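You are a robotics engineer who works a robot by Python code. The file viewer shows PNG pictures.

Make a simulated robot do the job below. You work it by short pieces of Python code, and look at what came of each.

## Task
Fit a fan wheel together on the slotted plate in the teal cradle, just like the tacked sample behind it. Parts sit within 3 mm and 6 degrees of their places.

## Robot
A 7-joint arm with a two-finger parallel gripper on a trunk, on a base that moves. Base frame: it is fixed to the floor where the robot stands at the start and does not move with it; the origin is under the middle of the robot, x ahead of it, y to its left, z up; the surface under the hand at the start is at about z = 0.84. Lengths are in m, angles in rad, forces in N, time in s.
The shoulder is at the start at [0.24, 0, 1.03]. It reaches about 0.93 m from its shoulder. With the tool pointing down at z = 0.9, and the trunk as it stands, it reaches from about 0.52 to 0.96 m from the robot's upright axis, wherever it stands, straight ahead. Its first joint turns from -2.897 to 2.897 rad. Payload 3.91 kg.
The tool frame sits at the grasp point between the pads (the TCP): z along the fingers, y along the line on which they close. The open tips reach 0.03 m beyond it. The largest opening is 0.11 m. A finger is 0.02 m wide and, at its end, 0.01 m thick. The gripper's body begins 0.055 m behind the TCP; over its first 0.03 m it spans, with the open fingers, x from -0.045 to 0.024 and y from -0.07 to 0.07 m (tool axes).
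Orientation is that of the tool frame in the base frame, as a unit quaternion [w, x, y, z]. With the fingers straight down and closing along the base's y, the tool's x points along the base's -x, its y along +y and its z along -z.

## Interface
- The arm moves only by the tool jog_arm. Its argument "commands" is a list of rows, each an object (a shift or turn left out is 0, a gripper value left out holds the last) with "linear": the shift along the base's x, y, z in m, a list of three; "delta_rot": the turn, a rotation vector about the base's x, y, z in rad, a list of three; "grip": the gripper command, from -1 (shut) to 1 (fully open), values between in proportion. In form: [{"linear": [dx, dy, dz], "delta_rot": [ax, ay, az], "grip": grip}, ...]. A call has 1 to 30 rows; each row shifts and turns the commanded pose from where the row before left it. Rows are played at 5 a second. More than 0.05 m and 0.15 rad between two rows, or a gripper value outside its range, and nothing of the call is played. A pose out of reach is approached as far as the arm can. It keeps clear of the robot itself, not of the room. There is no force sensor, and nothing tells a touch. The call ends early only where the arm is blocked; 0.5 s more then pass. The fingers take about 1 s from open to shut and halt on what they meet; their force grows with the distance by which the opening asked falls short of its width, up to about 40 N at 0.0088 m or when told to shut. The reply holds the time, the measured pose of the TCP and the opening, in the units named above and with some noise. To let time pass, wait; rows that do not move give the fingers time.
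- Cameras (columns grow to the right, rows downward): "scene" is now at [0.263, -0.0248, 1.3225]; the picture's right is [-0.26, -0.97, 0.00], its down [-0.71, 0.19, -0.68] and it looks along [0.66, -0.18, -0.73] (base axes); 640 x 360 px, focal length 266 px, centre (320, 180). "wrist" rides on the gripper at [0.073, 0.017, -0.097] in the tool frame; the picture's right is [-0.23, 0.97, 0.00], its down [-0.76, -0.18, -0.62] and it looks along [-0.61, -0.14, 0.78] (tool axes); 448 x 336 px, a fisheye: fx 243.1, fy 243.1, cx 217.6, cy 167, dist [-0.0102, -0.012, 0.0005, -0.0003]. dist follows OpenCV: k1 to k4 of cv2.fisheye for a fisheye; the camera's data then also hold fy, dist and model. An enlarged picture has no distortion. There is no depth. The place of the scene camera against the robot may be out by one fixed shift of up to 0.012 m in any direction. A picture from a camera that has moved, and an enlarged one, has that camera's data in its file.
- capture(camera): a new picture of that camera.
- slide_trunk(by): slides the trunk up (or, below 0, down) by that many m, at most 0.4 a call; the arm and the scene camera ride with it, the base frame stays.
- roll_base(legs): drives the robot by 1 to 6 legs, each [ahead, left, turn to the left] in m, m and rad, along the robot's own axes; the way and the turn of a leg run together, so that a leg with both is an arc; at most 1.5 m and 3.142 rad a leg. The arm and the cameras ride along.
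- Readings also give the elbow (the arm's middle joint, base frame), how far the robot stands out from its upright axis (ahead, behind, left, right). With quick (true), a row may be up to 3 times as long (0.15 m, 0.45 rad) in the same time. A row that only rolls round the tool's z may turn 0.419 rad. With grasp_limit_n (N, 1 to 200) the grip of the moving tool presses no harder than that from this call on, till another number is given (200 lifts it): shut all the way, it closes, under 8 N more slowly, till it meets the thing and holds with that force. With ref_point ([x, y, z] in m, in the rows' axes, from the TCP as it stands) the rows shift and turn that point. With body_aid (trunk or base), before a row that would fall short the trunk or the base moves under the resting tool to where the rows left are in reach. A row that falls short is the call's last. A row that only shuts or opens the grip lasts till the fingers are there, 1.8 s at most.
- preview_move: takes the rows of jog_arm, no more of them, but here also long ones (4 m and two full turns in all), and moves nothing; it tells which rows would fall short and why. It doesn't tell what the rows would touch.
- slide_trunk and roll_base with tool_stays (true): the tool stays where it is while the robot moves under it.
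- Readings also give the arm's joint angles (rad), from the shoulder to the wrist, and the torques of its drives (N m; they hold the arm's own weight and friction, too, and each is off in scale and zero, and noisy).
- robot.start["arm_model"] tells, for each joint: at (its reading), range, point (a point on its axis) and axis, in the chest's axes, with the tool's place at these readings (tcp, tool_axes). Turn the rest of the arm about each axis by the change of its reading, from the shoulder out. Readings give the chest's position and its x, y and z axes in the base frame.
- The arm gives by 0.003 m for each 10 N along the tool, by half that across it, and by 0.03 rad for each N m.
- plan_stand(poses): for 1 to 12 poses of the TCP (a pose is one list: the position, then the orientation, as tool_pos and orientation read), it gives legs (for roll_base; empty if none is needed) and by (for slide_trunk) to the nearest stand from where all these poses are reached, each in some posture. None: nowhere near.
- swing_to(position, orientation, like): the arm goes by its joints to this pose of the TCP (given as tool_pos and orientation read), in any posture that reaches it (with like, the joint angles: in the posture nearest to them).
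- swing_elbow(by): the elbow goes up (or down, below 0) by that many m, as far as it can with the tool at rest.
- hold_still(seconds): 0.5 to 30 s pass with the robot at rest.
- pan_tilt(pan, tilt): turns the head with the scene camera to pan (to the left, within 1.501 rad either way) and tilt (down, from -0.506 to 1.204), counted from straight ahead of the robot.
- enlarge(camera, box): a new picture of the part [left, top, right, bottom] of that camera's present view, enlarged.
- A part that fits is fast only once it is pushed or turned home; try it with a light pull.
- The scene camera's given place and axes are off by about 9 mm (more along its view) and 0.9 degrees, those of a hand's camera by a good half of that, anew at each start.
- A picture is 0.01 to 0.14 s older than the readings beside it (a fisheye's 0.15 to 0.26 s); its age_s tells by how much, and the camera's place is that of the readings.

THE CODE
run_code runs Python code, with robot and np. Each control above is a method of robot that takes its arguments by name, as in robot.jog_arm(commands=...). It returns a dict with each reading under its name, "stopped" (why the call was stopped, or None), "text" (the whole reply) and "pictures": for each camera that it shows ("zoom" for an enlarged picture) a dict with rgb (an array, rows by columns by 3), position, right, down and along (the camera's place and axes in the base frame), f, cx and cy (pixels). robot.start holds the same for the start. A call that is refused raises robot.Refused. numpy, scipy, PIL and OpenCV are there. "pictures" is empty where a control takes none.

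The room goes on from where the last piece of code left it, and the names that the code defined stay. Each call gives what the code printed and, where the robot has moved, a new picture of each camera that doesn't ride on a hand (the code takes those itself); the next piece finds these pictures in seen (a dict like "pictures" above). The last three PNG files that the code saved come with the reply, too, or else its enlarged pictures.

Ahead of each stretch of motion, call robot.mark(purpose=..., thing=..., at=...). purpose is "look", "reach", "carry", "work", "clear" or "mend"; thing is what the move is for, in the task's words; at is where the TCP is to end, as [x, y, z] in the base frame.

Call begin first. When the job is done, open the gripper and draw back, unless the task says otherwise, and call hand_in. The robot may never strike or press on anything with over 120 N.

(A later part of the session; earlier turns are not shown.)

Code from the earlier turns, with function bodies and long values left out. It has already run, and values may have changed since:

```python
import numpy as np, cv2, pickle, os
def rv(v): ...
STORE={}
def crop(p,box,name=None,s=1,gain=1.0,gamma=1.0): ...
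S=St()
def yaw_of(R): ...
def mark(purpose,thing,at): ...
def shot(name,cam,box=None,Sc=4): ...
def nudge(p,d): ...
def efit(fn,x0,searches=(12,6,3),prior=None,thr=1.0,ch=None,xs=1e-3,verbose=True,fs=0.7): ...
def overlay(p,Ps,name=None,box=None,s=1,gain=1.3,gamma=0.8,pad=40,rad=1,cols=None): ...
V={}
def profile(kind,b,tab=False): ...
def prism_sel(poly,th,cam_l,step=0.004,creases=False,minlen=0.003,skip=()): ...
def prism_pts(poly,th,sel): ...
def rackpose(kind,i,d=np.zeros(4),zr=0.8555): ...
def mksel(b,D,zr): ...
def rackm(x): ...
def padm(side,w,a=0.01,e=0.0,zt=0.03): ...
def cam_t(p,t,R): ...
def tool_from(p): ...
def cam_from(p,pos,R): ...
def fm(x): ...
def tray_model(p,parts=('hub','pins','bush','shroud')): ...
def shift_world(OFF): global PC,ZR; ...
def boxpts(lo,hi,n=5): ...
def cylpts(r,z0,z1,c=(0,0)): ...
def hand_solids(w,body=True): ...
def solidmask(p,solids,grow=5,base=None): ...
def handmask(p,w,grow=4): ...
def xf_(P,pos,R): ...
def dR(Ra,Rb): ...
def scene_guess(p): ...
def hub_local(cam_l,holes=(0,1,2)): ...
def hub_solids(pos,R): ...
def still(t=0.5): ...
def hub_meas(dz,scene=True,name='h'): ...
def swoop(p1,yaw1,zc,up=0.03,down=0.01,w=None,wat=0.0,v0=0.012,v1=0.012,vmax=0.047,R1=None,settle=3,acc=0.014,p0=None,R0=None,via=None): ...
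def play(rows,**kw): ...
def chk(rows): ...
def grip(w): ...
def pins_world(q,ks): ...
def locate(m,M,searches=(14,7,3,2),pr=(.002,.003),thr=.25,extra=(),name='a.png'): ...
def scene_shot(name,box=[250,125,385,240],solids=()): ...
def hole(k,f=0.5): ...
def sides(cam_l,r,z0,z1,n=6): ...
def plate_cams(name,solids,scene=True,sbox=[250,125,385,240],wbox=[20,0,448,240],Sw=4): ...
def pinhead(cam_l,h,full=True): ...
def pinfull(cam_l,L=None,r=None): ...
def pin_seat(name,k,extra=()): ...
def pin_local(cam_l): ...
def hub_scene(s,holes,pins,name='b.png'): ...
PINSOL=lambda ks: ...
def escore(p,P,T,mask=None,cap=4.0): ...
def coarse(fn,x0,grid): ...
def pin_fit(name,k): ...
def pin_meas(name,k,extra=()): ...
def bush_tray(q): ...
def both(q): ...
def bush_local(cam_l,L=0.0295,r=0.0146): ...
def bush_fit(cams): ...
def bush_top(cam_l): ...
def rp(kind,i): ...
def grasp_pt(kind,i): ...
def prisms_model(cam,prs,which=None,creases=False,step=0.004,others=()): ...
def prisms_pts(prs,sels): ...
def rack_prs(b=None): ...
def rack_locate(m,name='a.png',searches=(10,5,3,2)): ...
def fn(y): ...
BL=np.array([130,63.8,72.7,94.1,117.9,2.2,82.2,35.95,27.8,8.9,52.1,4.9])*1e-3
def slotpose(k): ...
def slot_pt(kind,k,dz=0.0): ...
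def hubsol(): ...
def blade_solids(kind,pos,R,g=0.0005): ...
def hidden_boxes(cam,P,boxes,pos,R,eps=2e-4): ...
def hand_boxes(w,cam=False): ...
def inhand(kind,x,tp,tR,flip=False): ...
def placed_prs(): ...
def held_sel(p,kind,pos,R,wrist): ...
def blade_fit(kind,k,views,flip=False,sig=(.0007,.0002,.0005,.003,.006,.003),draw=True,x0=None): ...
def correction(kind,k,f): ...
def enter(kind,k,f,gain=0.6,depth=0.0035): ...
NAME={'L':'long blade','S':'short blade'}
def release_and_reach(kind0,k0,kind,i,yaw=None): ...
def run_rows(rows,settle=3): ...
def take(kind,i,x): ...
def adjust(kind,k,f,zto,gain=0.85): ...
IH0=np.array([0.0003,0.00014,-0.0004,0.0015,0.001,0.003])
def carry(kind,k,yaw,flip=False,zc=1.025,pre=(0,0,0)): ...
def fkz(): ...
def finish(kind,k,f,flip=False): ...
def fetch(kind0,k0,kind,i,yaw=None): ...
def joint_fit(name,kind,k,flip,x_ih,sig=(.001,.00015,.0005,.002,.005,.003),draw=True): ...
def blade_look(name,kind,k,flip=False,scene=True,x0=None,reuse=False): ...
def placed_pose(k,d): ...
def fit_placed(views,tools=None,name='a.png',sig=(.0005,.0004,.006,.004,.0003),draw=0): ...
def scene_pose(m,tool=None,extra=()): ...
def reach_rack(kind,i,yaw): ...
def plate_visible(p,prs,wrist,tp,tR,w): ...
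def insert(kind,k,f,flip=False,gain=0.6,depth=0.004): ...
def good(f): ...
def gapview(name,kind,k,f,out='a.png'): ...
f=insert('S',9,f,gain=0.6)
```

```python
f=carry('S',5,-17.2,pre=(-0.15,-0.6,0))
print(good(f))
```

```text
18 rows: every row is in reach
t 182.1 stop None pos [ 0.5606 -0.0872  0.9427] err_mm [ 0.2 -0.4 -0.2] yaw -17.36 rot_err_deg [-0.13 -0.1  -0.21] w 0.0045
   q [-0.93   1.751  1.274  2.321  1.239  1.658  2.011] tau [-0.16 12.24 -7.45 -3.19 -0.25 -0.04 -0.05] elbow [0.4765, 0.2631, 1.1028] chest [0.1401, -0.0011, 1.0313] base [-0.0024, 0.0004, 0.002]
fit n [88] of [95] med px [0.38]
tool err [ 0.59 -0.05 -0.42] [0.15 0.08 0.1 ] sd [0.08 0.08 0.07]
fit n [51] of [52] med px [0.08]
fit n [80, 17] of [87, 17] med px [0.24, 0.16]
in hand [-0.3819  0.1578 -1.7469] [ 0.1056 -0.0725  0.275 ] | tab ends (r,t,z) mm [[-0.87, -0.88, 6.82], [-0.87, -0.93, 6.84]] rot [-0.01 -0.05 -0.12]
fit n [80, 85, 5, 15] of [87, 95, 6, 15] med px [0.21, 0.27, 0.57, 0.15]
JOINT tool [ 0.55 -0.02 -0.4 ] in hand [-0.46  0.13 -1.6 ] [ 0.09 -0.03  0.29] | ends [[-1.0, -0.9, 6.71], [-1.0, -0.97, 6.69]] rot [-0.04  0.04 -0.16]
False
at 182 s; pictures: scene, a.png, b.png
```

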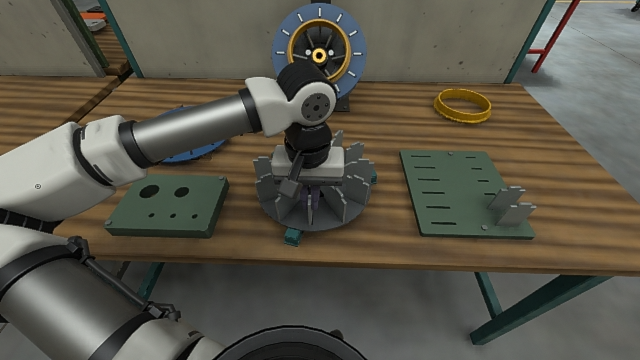

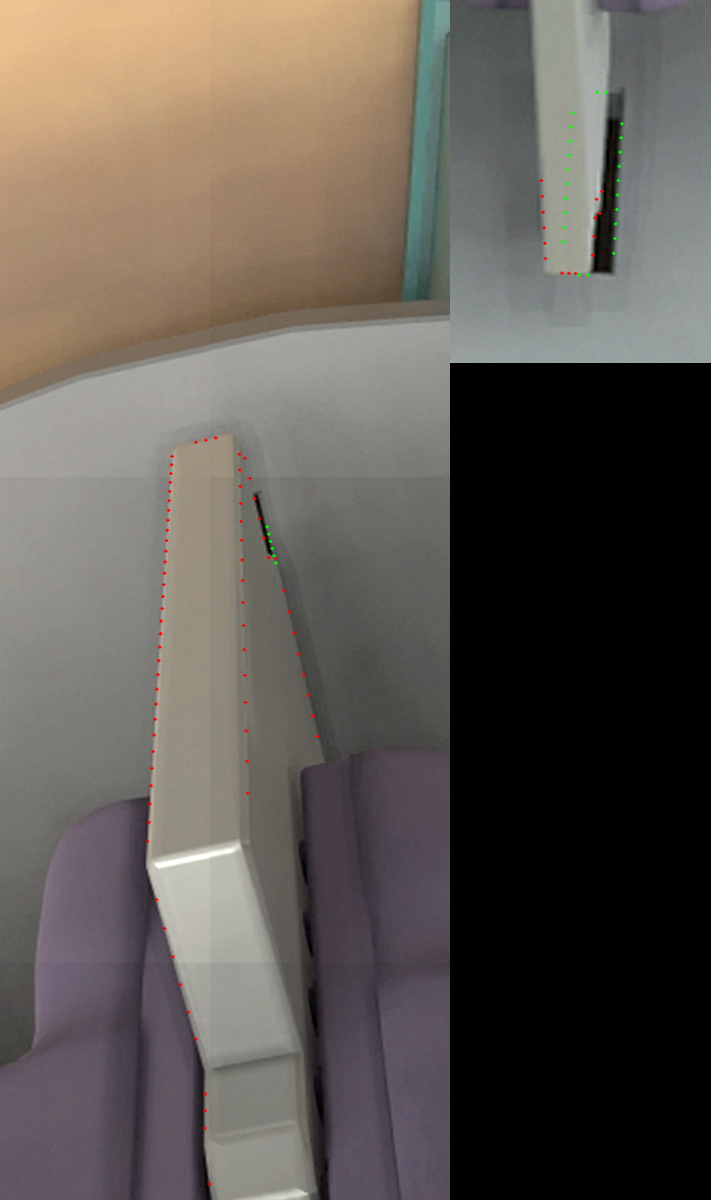

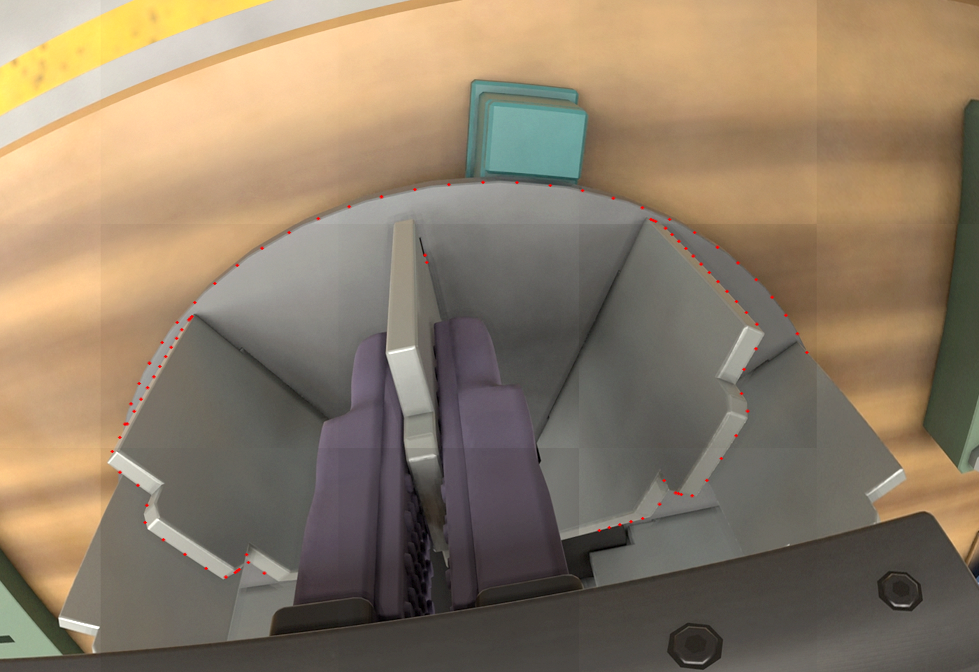

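```python
mark('carry',NAME['S'],slot_pt('S',5))
adjust('S',5,f,0.0035,0.85)
f=blade_look('S5b','S',5,False,x0=f['x']); print(good(f))
```

```text
t 183.0 stop None pos [ 0.5602 -0.0878  0.9397] err_mm [ 0.9 -0.5  0. ] yaw -17.36 rot_err_deg [-0.13 -0.1  -0.35] w 0.0045
   q [-0.93   1.747  1.281  2.327  1.244  1.655  2.005] tau [-0.03 11.81 -7.63 -2.96 -0.18 -0.09 -0.02] elbow [0.4774, 0.2596, 1.1004] chest [0.1401, -0.0011, 1.0313] base [-0.0024, 0.0004, 0.002]
fit n [97] of [102] med px [0.37]
tool err [ 0.62 -0.19 -0.14] [0.22 0.09 0.02] sd [0.08 0.08 0.07]
fit n [48] of [49] med px [0.08]
fit n [80, 17] of [87, 17] med px [0.24, 0.22]
in hand [-0.3832  0.1577 -1.7054] [ 0.1033 -0.0589  0.2718] | tab ends (r,t,z) mm [[-0.03, -0.06, 3.85], [-0.03, -0.09, 3.89]] rot [-0.08 -0.09 -0.07]
fit n [81, 98, 27, 15] of [87, 102, 27, 15] med px [0.25, 0.27, 0.09, 0.18]
JOINT tool [ 0.6  -0.14 -0.13] in hand [-0.51  0.13 -1.48] [ 0.09 -0.01  0.25] | ends [[-0.21, -0.1, 3.65], [-0.21, -0.13, 3.66]] rot [-0.11 -0.02 -0.09]
True
at 183 s; pictures: scene, a.png, b.png
```

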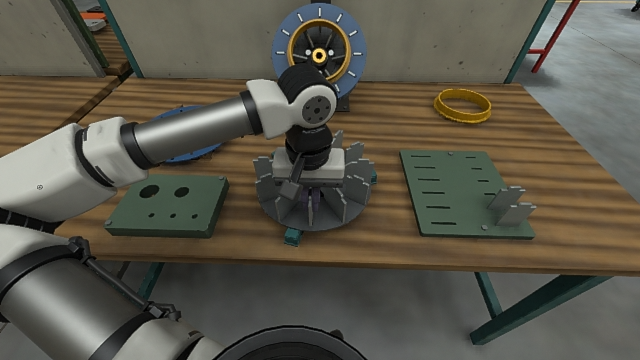

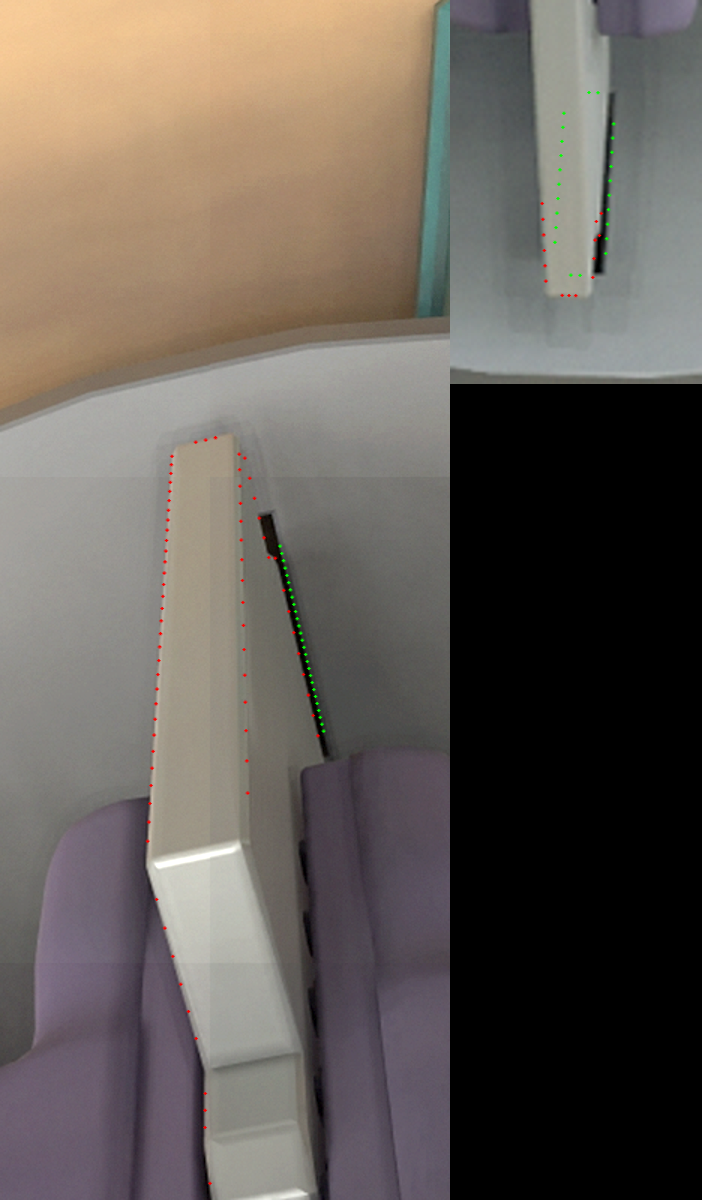

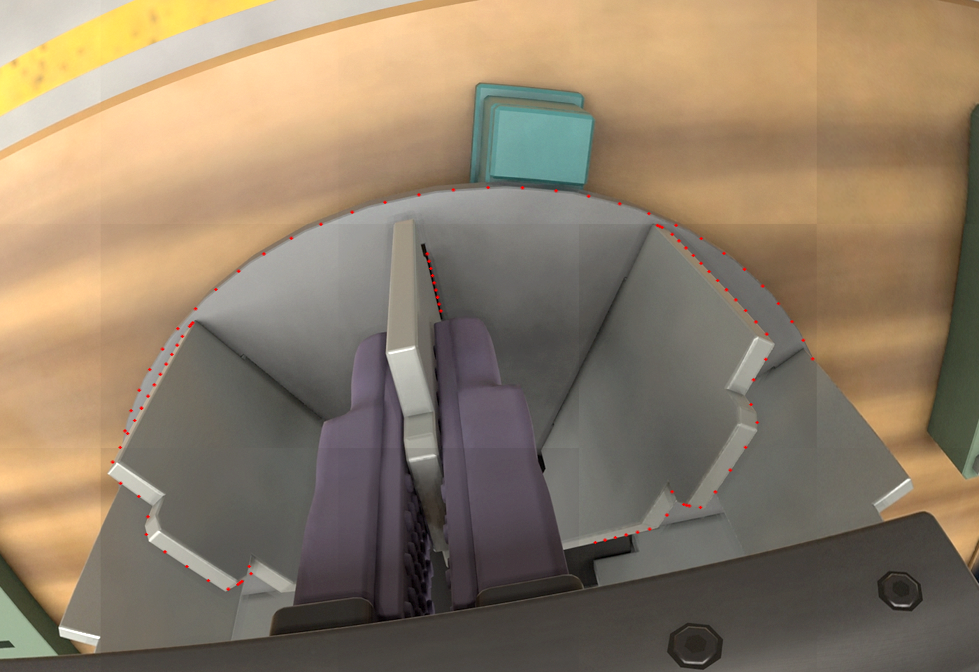

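```python
f=insert('S',5,f,gain=0.6)
print(f['ends']*1e3)
```

```text
t 184.0 stop None pos [ 0.5605 -0.088   0.9326] err_mm [ 1.3 -0.7  0.6] yaw -17.36 rot_err_deg [-0.11  0.02 -0.4 ] w 0.0045
   q [-0.93   1.738  1.3    2.334  1.264  1.646  2.004] tau [-0.09 11.71 -7.47 -2.68 -0.02 -0.23 -0.06] elbow [0.4787, 0.2631, 1.0976] chest [0.1401, -0.0011, 1.0313] base [-0.0024, 0.0004, 0.002]
lag mm 0.038772920634144725
t 185.0 stop None pos [ 0.5598 -0.089   0.9285] err_mm [ 0.6 -1.7  1.5] yaw -17.36 rot_err_deg [-0.11  0.02 -0.4 ] w 0.0045
   q [-0.93   1.735  1.311  2.337  1.272  1.641  2.004] tau [ 0.13 11.89 -6.56 -2.38 -0.16 -0.11 -0.03] elbow [0.48, 0.2624, 1.0995] chest [0.1399, -0.0011, 1.0314] base [-0.0024, 0.0004, 0.002]
fit n [74] of [81] med px [0.37]
tool err [-0.29 -0.38  1.45] [ 0.31 -0.65  0.1 ] sd [0.08 0.08 0.14]
fit n [40] of [41] med px [0.09]
fit n [71, 8] of [78, 8] med px [0.27, 1.3]
in hand [-0.4452  0.1114 -1.5431] [0.0972 0.0272 0.3525] | tab ends (r,t,z) mm [[0.14, 0.13, -7.24], [0.14, 0.13, -7.45]] rot [-0.39  0.5  -0.01]
fit n [71, 72, 19, 8] of [78, 81, 19, 8] med px [0.29, 0.27, 0.14, 1.18]
JOINT tool [ 0.04 -0.28  1.27] in hand [-0.55  0.09 -1.3 ] [0.08 0.07 0.33] | ends [[0.1, 0.1, -7.73], [0.1, 0.1, -7.82]] rot [-0.26  0.21  0.01]
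[[ 0.0973  0.0985 -7.7312]
 [ 0.0971  0.1034 -7.8166]]
at 185 s; pictures: scene, a.png, b.png
```

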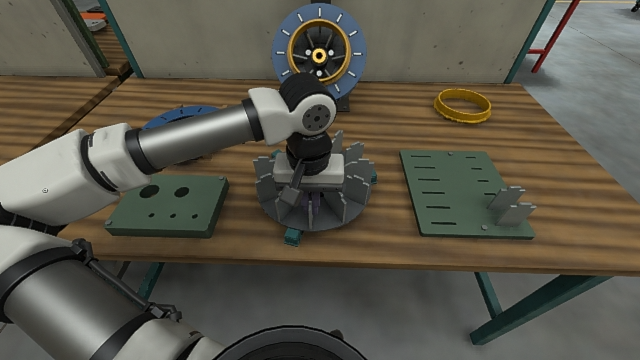

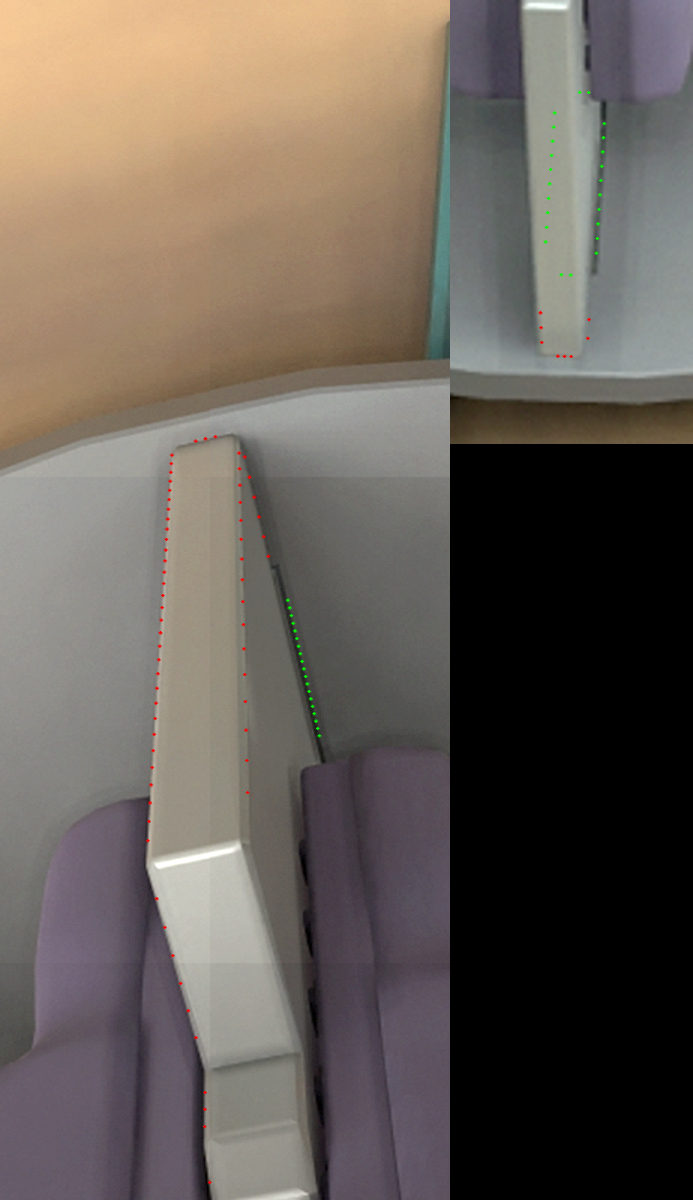

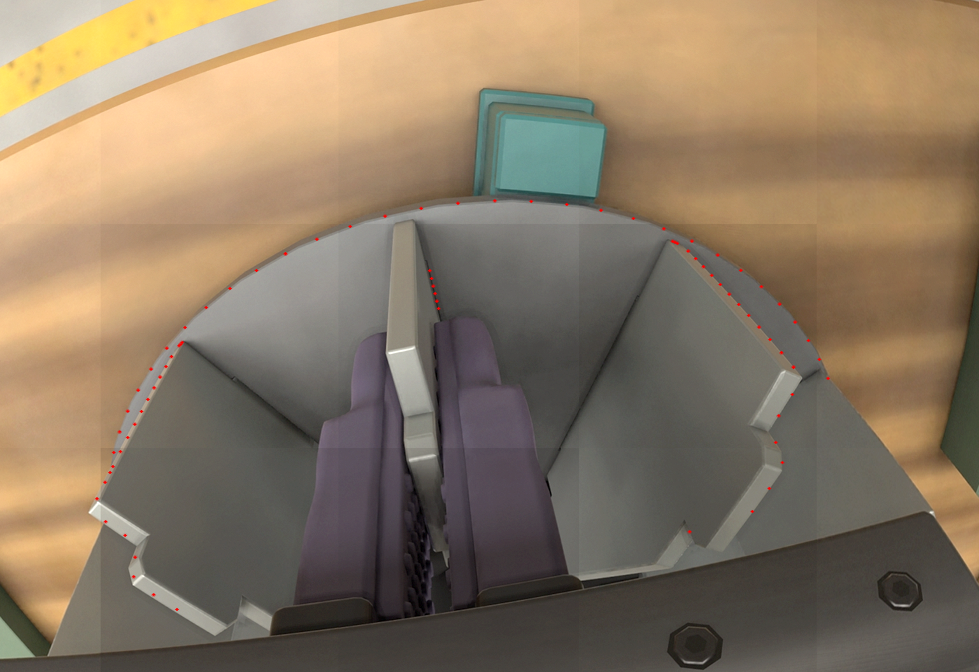

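```python
fetch('S',5,'S',1)
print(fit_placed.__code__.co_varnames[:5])
s=shot('chk5','scene',[245,110,390,240],6); crop(s,[0,0,870,780],'a.png',1.3,1.5,0.8)
```

```text
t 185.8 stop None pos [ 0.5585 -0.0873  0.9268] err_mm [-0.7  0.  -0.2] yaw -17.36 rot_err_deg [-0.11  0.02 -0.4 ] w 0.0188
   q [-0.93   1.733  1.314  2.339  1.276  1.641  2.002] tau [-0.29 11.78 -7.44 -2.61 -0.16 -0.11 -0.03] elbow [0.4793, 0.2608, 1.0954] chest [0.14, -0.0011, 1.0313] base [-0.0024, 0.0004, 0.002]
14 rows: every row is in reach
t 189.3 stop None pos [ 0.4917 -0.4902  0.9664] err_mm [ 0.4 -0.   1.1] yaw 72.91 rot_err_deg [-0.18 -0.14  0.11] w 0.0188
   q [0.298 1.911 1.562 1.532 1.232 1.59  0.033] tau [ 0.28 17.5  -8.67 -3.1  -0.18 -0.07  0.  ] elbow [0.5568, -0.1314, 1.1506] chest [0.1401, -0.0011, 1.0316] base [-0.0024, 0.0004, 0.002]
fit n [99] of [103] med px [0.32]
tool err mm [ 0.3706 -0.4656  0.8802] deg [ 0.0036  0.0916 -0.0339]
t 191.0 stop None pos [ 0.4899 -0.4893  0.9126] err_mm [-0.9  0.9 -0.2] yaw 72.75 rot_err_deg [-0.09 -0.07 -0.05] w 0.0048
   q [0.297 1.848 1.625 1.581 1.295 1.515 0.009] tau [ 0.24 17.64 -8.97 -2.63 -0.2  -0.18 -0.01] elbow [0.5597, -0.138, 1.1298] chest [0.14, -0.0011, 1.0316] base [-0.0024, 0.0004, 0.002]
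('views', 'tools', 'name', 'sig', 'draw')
at 191 s; pictures: scene, b.png, a.png
```

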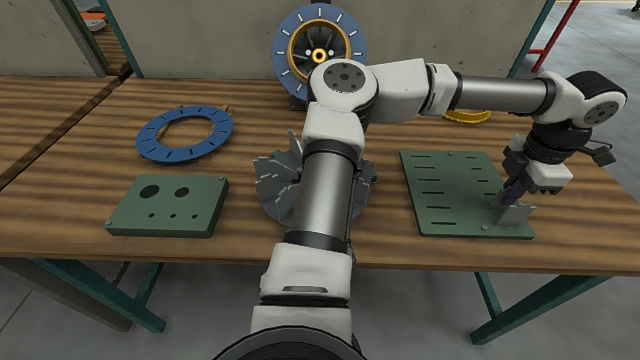

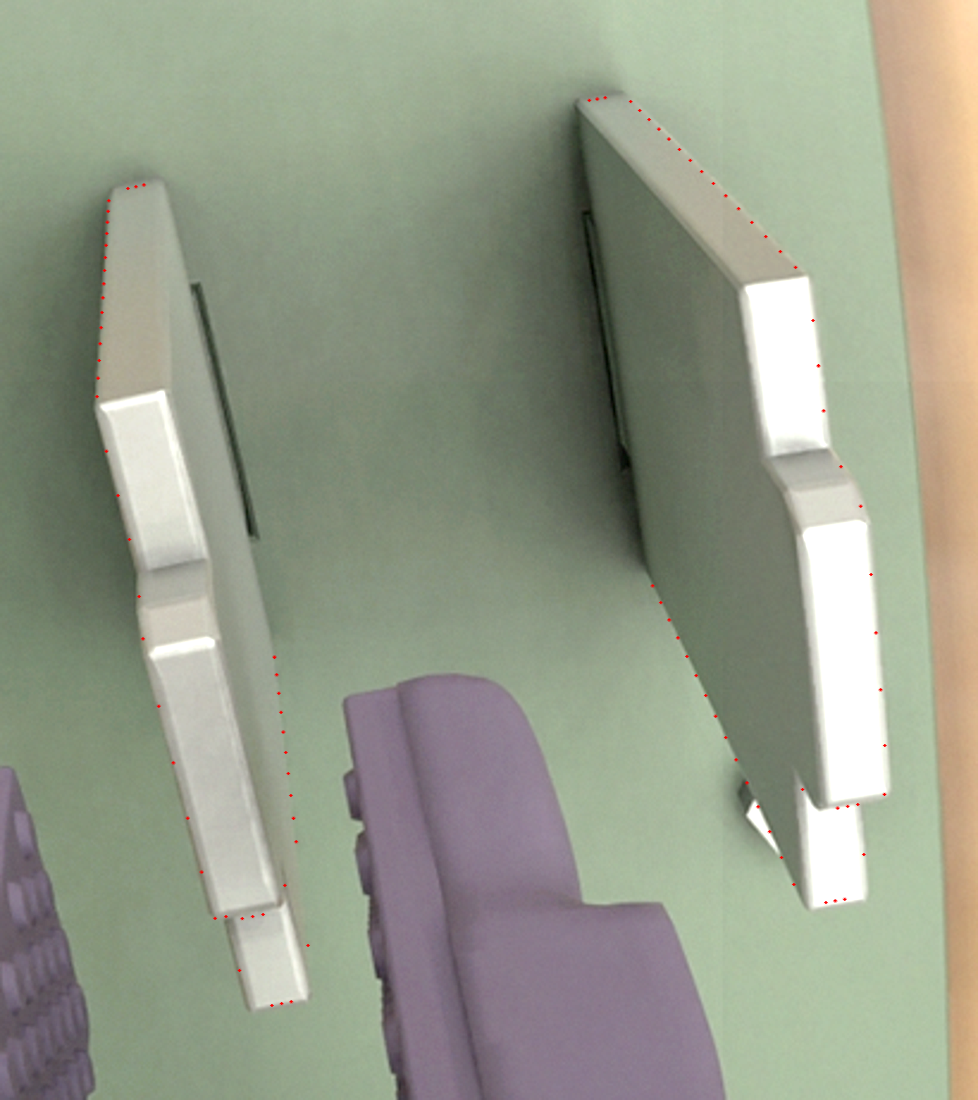

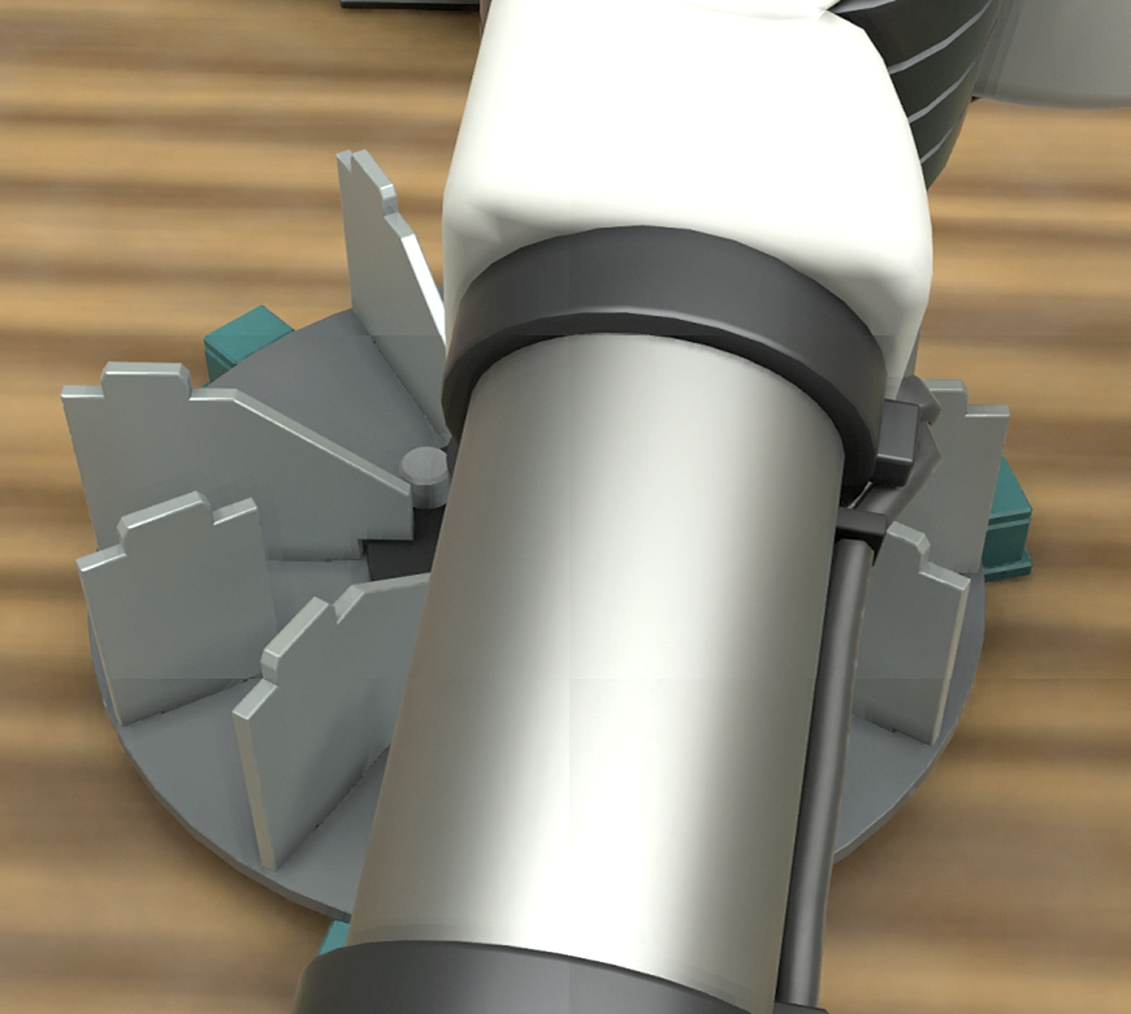

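```python
f=carry('S',11,162.8,pre=(1.1,0.5,0))
print(good(f))
```

```text
18 rows: every row is in reach
t 195.3 stop None pos [ 0.7629 -0.1528  0.9419] err_mm [ 1.2 -2.2 -1. ] yaw 162.86 rot_err_deg [-0.03 -0.23  0.01] w 0.0048
   q [-0.534  1.881  1.574  1.585  1.264  1.562 -0.75 ] tau [ 0.21 18.04 -9.51 -3.2  -0.18 -0.09 -0.03] elbow [0.5529, 0.1414, 1.1396] chest [0.1402, 0.0003, 1.0292] base [-0.0024, 0.0004, 0.002]
fit n [72] of [102] med px [0.35]
tool err [ 2.21 -0.84  3.69] [-0.13  0.04  0.01] sd [0.12 0.1  0.1 ]
fit n [69] of [79] med px [0.12]
fit n [83, 56] of [87, 67] med px [0.43, 0.34]
in hand [-0.6996  0.0755  0.7945] [ 0.2531 -0.2037  0.4616] | tab ends (r,t,z) mm [[0.51, -0.81, 8.43], [0.51, -0.97, 8.35]] rot [ 0.11  0.2  -0.4 ]
fit n [82, 78, 2, 61] of [87, 104, 2, 68] med px [0.5, 0.31, 0.3, 0.31]
JOINT tool [ 2.44 -0.58  3.45] in hand [-0.7   0.17  0.47] [ 0.18 -0.04  0.26] | ends [[0.68, -0.83, 8.52], [0.68, -0.82, 8.44]] rot [-0.01  0.18  0.02]
False
at 195 s; pictures: scene, a.png, b.png
```

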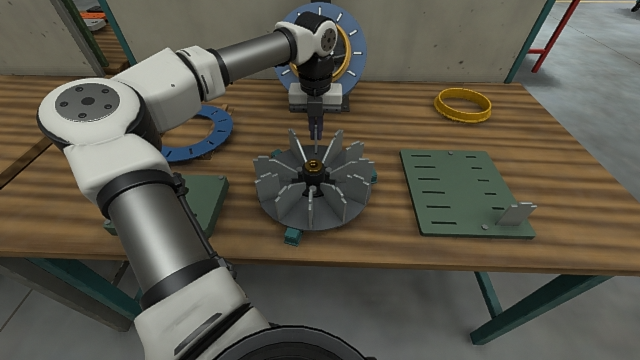

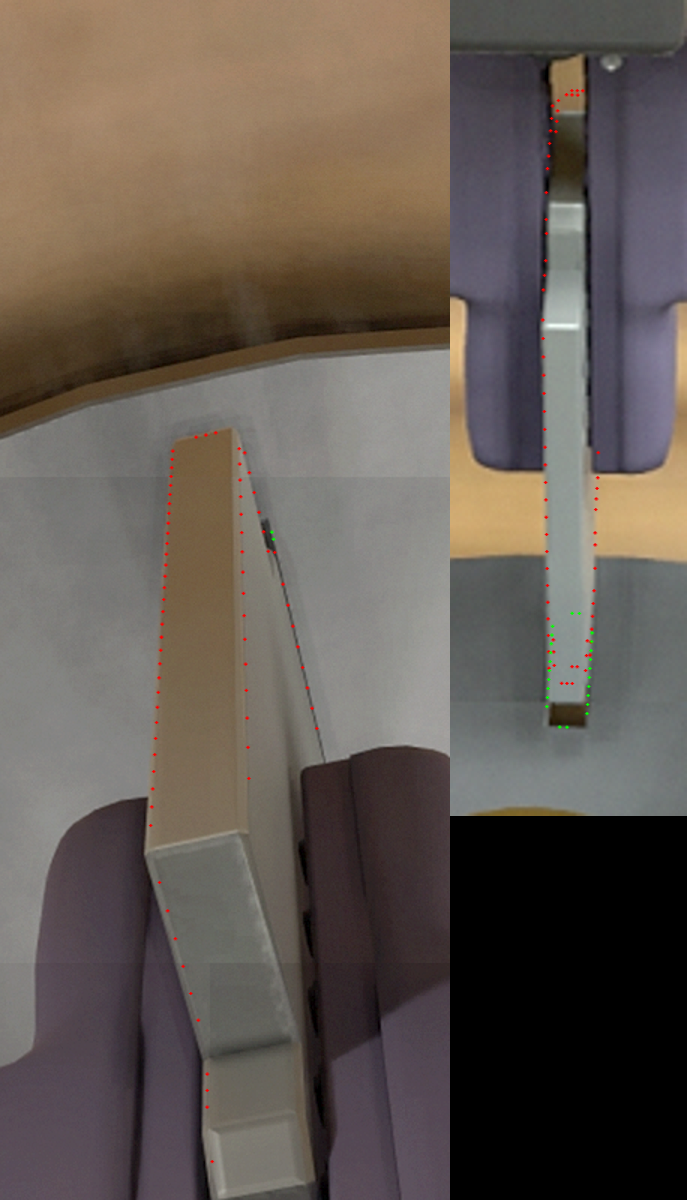

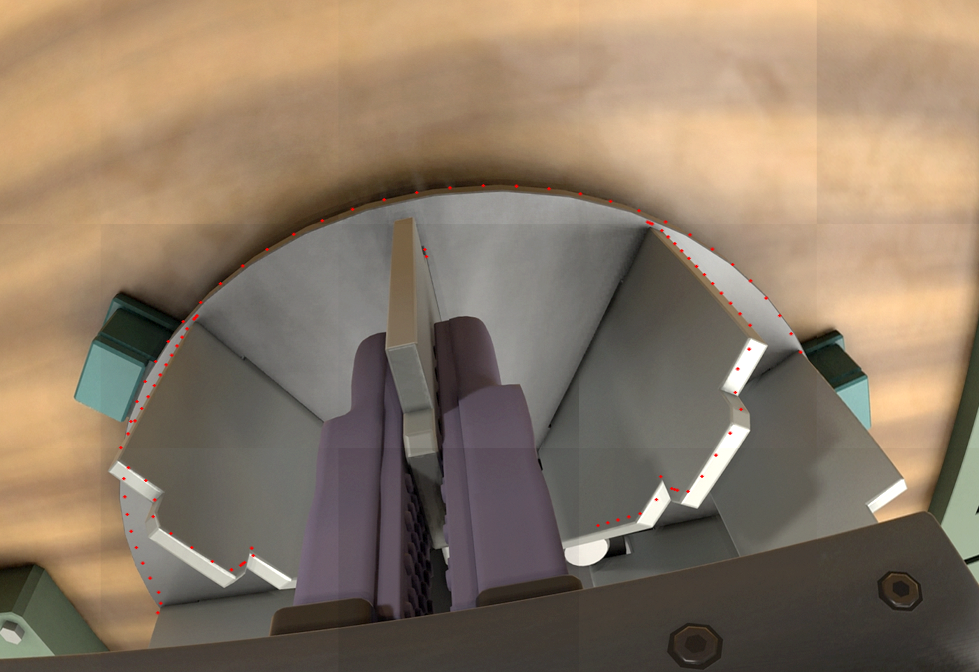

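```python
def blade_look0(name,kind,k,flip=False,scene=True,x0=None,reuse=False,t0=None):
    get=(lambda n,*a:STORE[n]) if reuse else shot
    w=get(name+'w','wrist',[20,0,448,240],4); hi=get(name+'h','wrist',[175,30,255,190],6)
    q=cam_from(w,S.cp,S.cR); hm=handmask(q,S.w); q['mask']=solidmask(q,hubsol(),base=hm); hi=dict(hi); hi['mask']=None
    tp,tR=S.cp.copy(),S.cR.copy(); ih=IH0
    def held(): return [(profile(kind,BL,tab=True),BL[11])+inhand(kind,ih,tp,tR,flip)]
    M=plate_visible(cam_from(q,tp,tR),held()+placed_prs(),True,tp,tR,S.w)
    g=np.arange(-2.5,2.6,.5)*1e-3
    x=coarse(lambda x:[(cam_from(q,S.cp+x[:3],rv(x[3:])@S.cR),)+M],np.zeros(6),{0:g,1:g,2:np.arange(-2,1.6,.5)*1e-3}) if t0 is None else np.r_[t0,0,0,0]
    print('coarse',x[:3]*1e3); tp=S.cp+x[:3]
    for se in ((5,4),(3,2)):
        q_=cam_from(q,tp,tR); M=plate_visible(q_,held()+placed_prs(),True,tp,tR,S.w)
        x=efit(lambda x:[(cam_from(q,S.cp+x[:3],rv(x[3:])@S.cR),)+M],x,se,prior=lambda x:x/np.r_[[.003]*3,[.005]*3],thr=.5,verbose=se[0]==3)
        tp,tR=S.cp+x[:3],rv(x[3:])@S.cR
    S.tp,S.tR=tp,tR; print('tool err',(x[:3]*1e3).round(2),np.degrees(x[3:]).round(2),'sd',(efit.sd[:3]*1e3).round(2)); q=cam_from(q,tp,tR); hi=cam_from(hi,tp,tR); V[name+'w']=q; V[name+'h']=hi
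    overlay(q,M[0][efit.E[0][2]],'b.png',s=0.7,gain=2,box=[200,0,1600,960])
    views=[hi]
    if scene:
        s=scene_guess(get(name+'s','scene',[245,110,390,240],6)); s['mask']=solidmask(s,hubsol()); Ms=plate_visible(s,held()+placed_prs(),False,tp,tR,S.w)
        y=efit(lambda y:[(nudge(s,y),)+Ms],np.zeros(6),(8,4,2),prior=lambda y:y/np.r_[[.001]*3,[.003]*3]); s=nudge(s,y); V[name+'s']=s; views.append(s)
    return blade_fit(kind,k,views,flip,x0=x0)
f=blade_look('S11a','S',11,reuse=True)
```

```text
coarse [ 2.5 -1.  -1. ]
fit n [97] of [102] med px [0.42]
tool err [ 2.14 -0.54 -1.26] [-0.21 -0.43  0.29] sd [0.08 0.07 0.07]
fit n [69] of [71] med px [0.12]
fit n [82, 62] of [87, 68] med px [0.39, 0.49]
in hand [-0.6481  0.021  -0.519 ] [-0.0971  0.2083  0.3183] | tab ends (r,t,z) mm [[1.47, -0.92, 4.62], [1.46, -0.91, 4.9]] rot [-0.17 -0.68  0.02]
fit n [82, 96, 65] of [87, 102, 67] med px [0.4, 0.49, 0.4]
JOINT tool [ 2.17 -0.47 -1.28] in hand [-0.66  0.04 -0.56] [-0.08  0.23  0.28] | ends [[1.47, -0.85, 4.64], [1.47, -0.8, 4.92]] rot [-0.14 -0.68  0.11]
at 195 s; pictures: a.png, b.png
```

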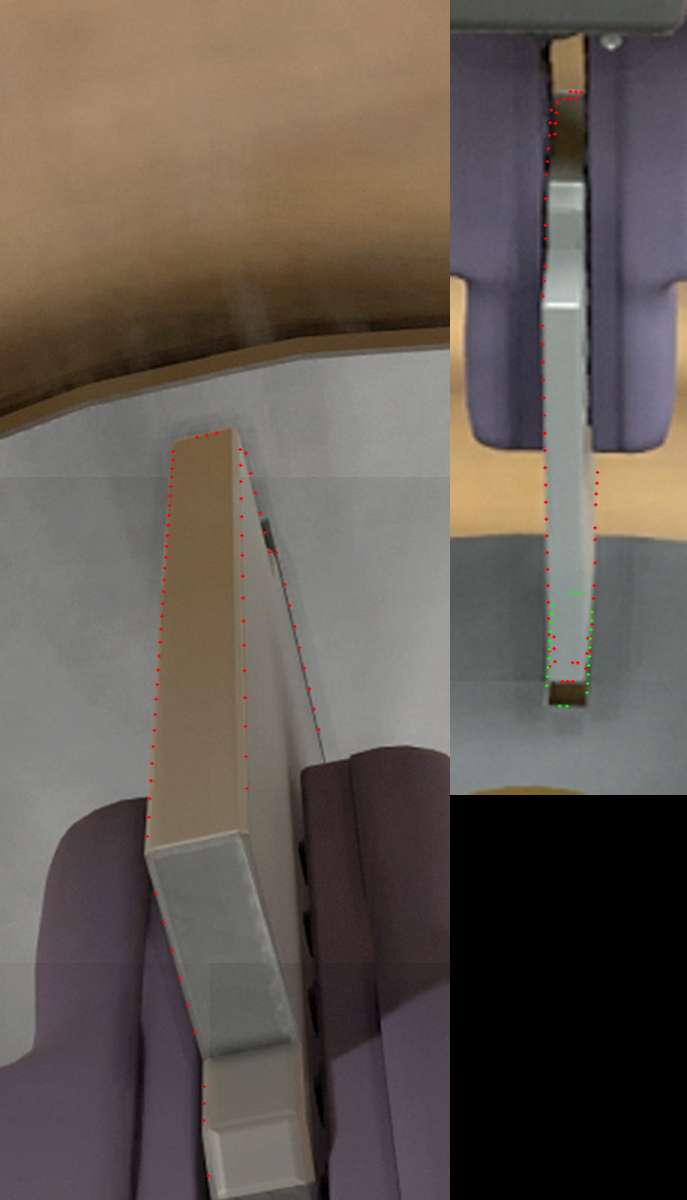

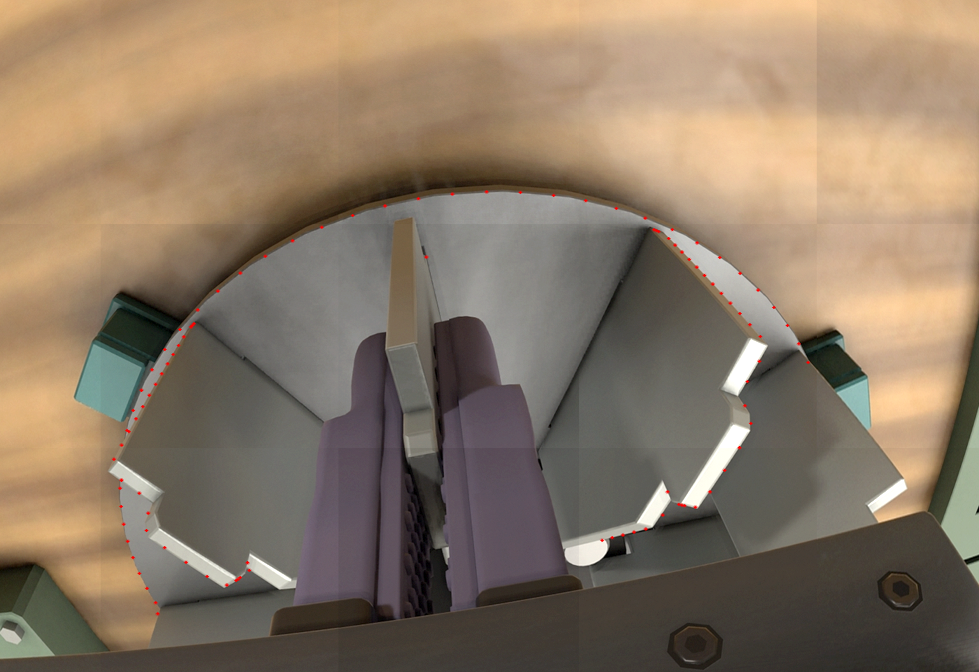

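```python
mark('carry',NAME['S'],slot_pt('S',11))
adjust('S',11,f,0.003,0.85)
f=blade_look('S11b','S',11,False,x0=f['x']); print(good(f))
```

```text
t 196.2 stop None pos [ 0.7608 -0.1501  0.9402] err_mm [ 0.1 -0.6 -1. ] yaw 162.86 rot_err_deg [-0.03 -0.23  0.11] w 0.0048
   q [-0.539  1.88   1.574  1.592  1.265  1.56  -0.752] tau [ 0.27 17.4  -9.3  -3.16 -0.13 -0.11 -0.01] elbow [0.5507, 0.1454, 1.1404] chest [0.1402, 0.0003, 1.0292] base [-0.0024, 0.0004, 0.002]
coarse [ 2.  -0.5 -1.5]
fit n [105] of [111] med px [0.4]
tool err [ 1.93 -0.22 -1.29] [-0.19 -0.39  0.39] sd [0.08 0.06 0.07]
fit n [70] of [75] med px [0.18]
fit n [77, 67] of [87, 67] med px [0.36, 0.33]
in hand [-0.6376  0.0135 -0.593 ] [ 0.0402 -0.2926  0.2224] | tab ends (r,t,z) mm [[-0.73, 0.19, 3.14], [-0.73, 0.24, 3.19]] rot [-0.02 -0.14  0.12]
fit n [77, 107, 28, 67] of [87, 111, 28, 67] med px [0.34, 0.46, 0.11, 0.32]
JOINT tool [ 1.95 -0.17 -1.29] in hand [-0.65  0.03 -0.59] [ 0.05 -0.28  0.18] | ends [[-0.73, 0.23, 3.12], [-0.73, 0.32, 3.18]] rot [ 0.   -0.14  0.21]
True
at 196 s; pictures: scene, a.png, b.png
```

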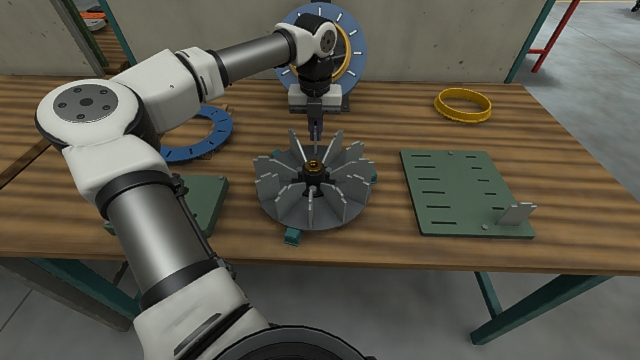

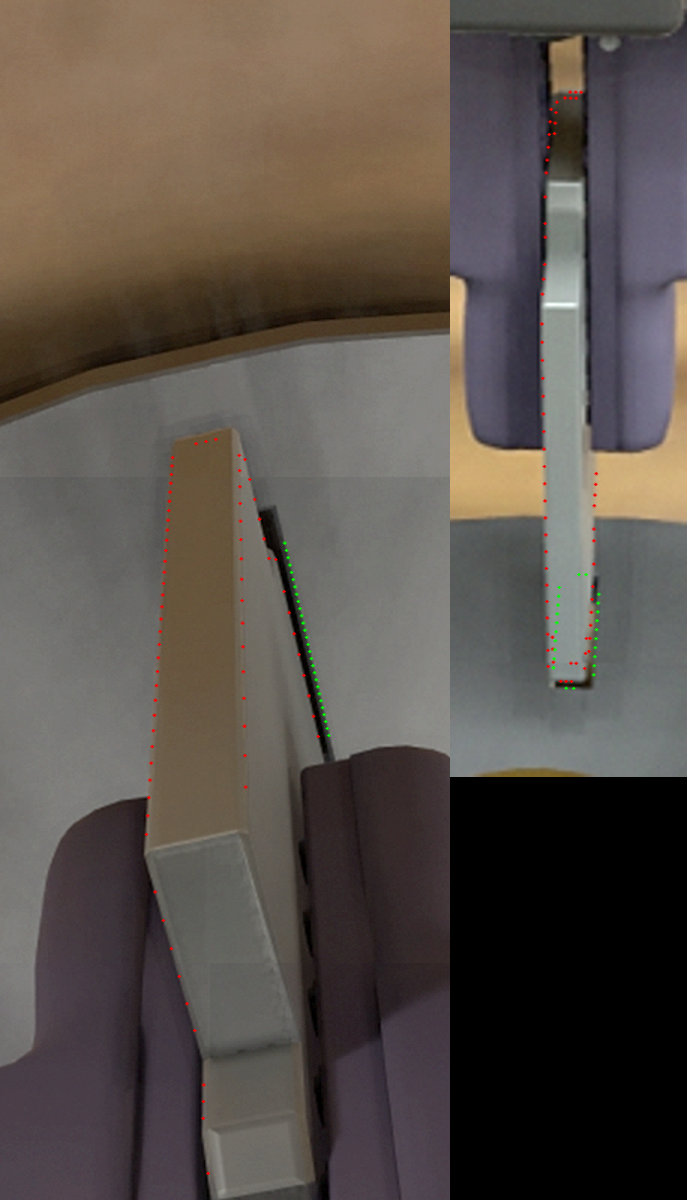

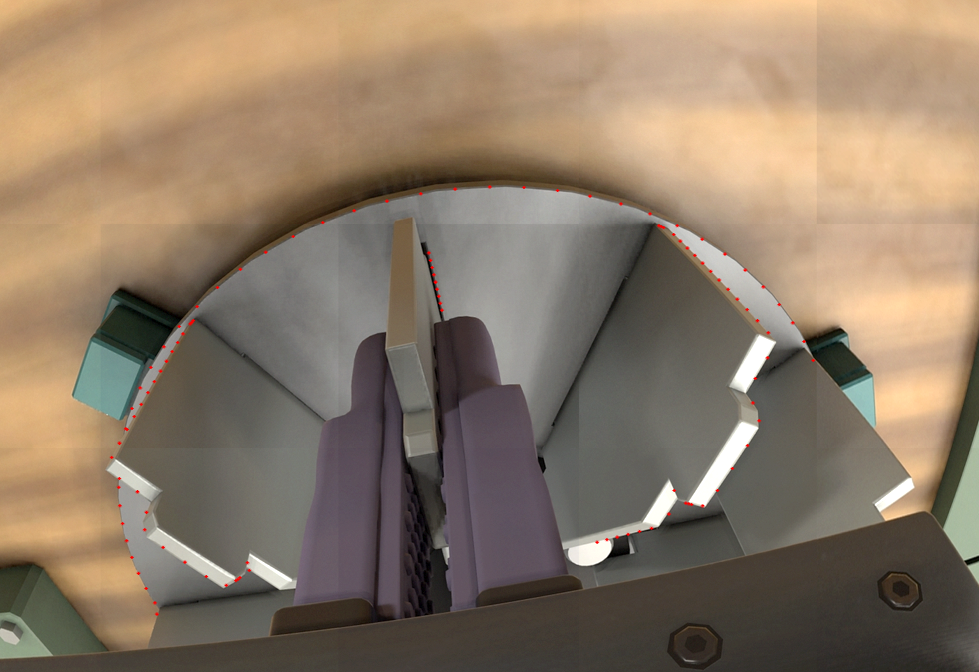

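```python
f['ends'][:,0]+=0.0003
f=insert('S',11,f,gain=0.75)
print(f['ends']*1e3)
```

```text
t 197.1 stop None pos [ 0.7612 -0.1494  0.9333] err_mm [ 0.3  0.4 -0.8] yaw 162.86 rot_err_deg [-0.03 -0.23  0.27] w 0.0048
   q [-0.538  1.873  1.583  1.597  1.272  1.552 -0.756] tau [ 0.23 17.68 -9.42 -2.77 -0.06 -0.19 -0.04] elbow [0.5551, 0.1471, 1.1334] chest [0.1402, 0.0003, 1.0292] base [-0.0024, 0.0004, 0.002]
lag mm 0.623559346845326
t 198.2 stop None pos [ 0.763  -0.1504  0.9291] err_mm [ 2.1 -0.6  0. ] yaw 162.86 rot_err_deg [-0.03 -0.23  0.27] w 0.0048
   q [-0.538  1.868  1.588  1.6    1.279  1.545 -0.757] tau [-0.07 17.55 -9.39 -3.18 -0.16 -0.15 -0.03] elbow [0.5537, 0.1461, 1.1304] chest [0.1402, 0.0003, 1.0293] base [-0.0024, 0.0004, 0.002]
coarse [ 2. -1. -1.]
fit n [80] of [80] med px [0.45]
tool err [ 2.03 -0.48 -0.34] [-0.2  -0.43  0.5 ] sd [0.08 0.07 0.08]
fit n [58] of [60] med px [0.08]
fit n [68, 50] of [78, 53] med px [0.26, 0.19]
in hand [-0.4274  0.0595 -0.6764] [0.0632 0.1862 0.1852] | tab ends (r,t,z) mm [[0.6, -0.25, -8.09], [0.6, -0.2, -7.82]] rot [ 0.   -0.65  0.12]
fit n [68, 79, 50] of [78, 80, 53] med px [0.25, 0.45, 0.2]
JOINT tool [ 2.03 -0.49 -0.34] in hand [-0.43  0.06 -0.68] [0.07 0.19 0.19] | ends [[0.6, -0.25, -8.08], [0.6, -0.21, -7.81]] rot [ 0.01 -0.65  0.11]
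[[ 0.6016 -0.2535 -8.0792]
 [ 0.6    -0.2095 -7.809 ]]
at 198 s; pictures: scene, a.png, b.png
```

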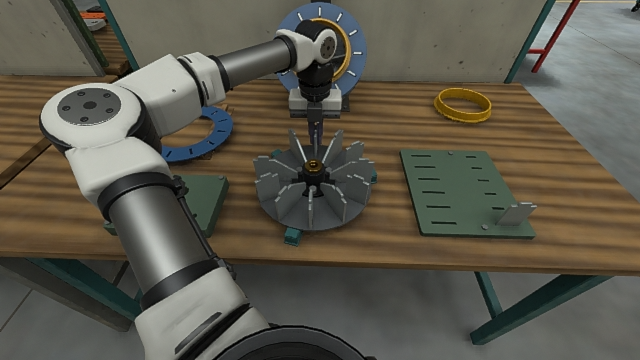

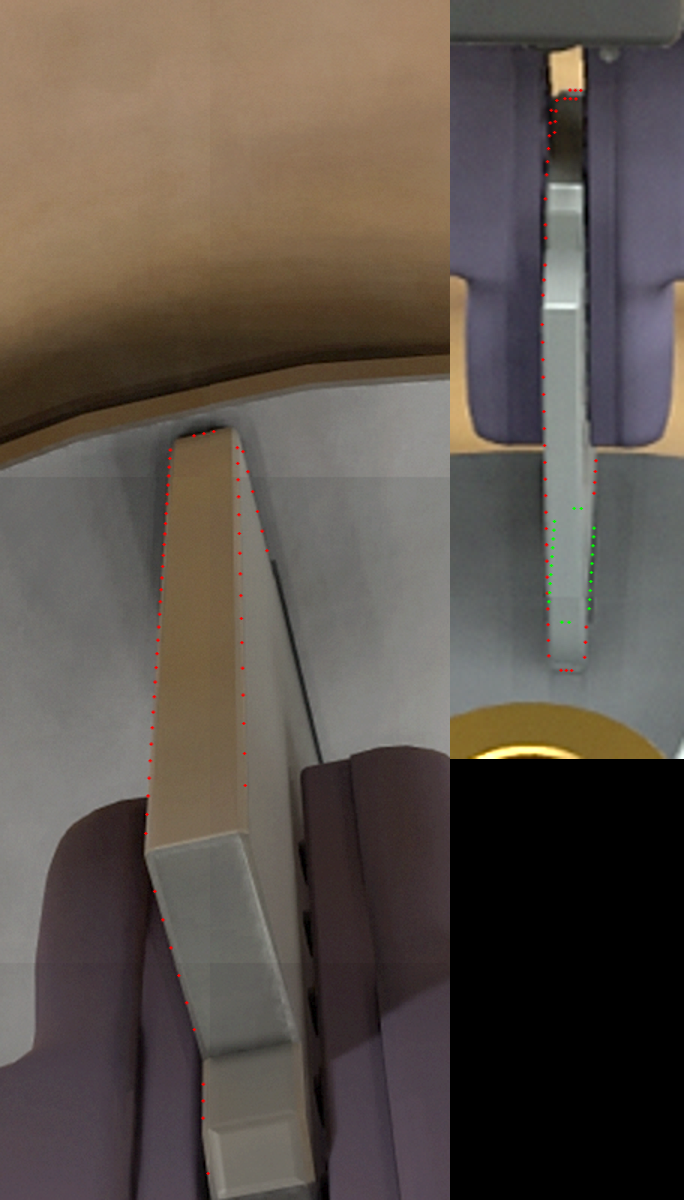

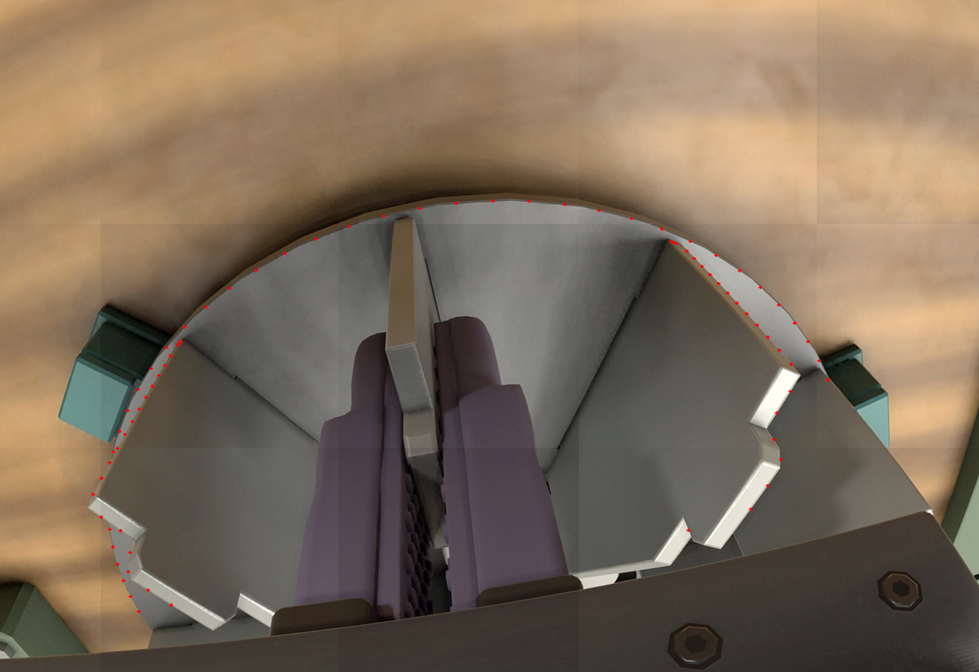

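```python
x=release_and_reach('S',11,'S',0)
print(x, len(efit.rr[0]), np.median(np.abs(efit.rr[0])))
```

```text
t 199.2 stop None pos [ 0.7613 -0.1515  0.9292] err_mm [ 0.4 -1.7  0.1] yaw 162.39 rot_err_deg [ 0.08 -0.24 -0.2 ] w 0.0177
   q [-0.539  1.868  1.587  1.604  1.279  1.545 -0.75 ] tau [ 0.08 17.07 -8.8  -2.85 -0.17 -0.16 -0.01] elbow [0.5533, 0.1479, 1.1341] chest [0.1401, 0.0003, 1.0293] base [-0.0024, 0.0004, 0.002]
14 rows: every row is in reach
t 202.7 stop None pos [ 0.4506 -0.4787  0.9668] err_mm [-0.4 -1.   1.5] yaw 72.85 rot_err_deg [-0.18 -0.14  0.05] w 0.0177
   q [ 0.298  1.888  1.497  1.642  1.25   1.616 -0.089] tau [ 0.08 15.96 -8.67 -3.39 -0.18 -0.09 -0.03] elbow [0.5543, -0.1345, 1.1429] chest [0.1401, 0.0003, 1.0293] base [-0.0024, 0.0004, 0.002]
fit n [48] of [52] med px [0.1]
tool err mm [-0.6551 -2.6452  4.353 ] deg [-0.0923  0.0346  0.0022]
[-0.0007 -0.0026  0.0044 -0.0016  0.0006  0.    ] 48 0.10445838440470143
at 203 s; pictures: scene, b.png
```

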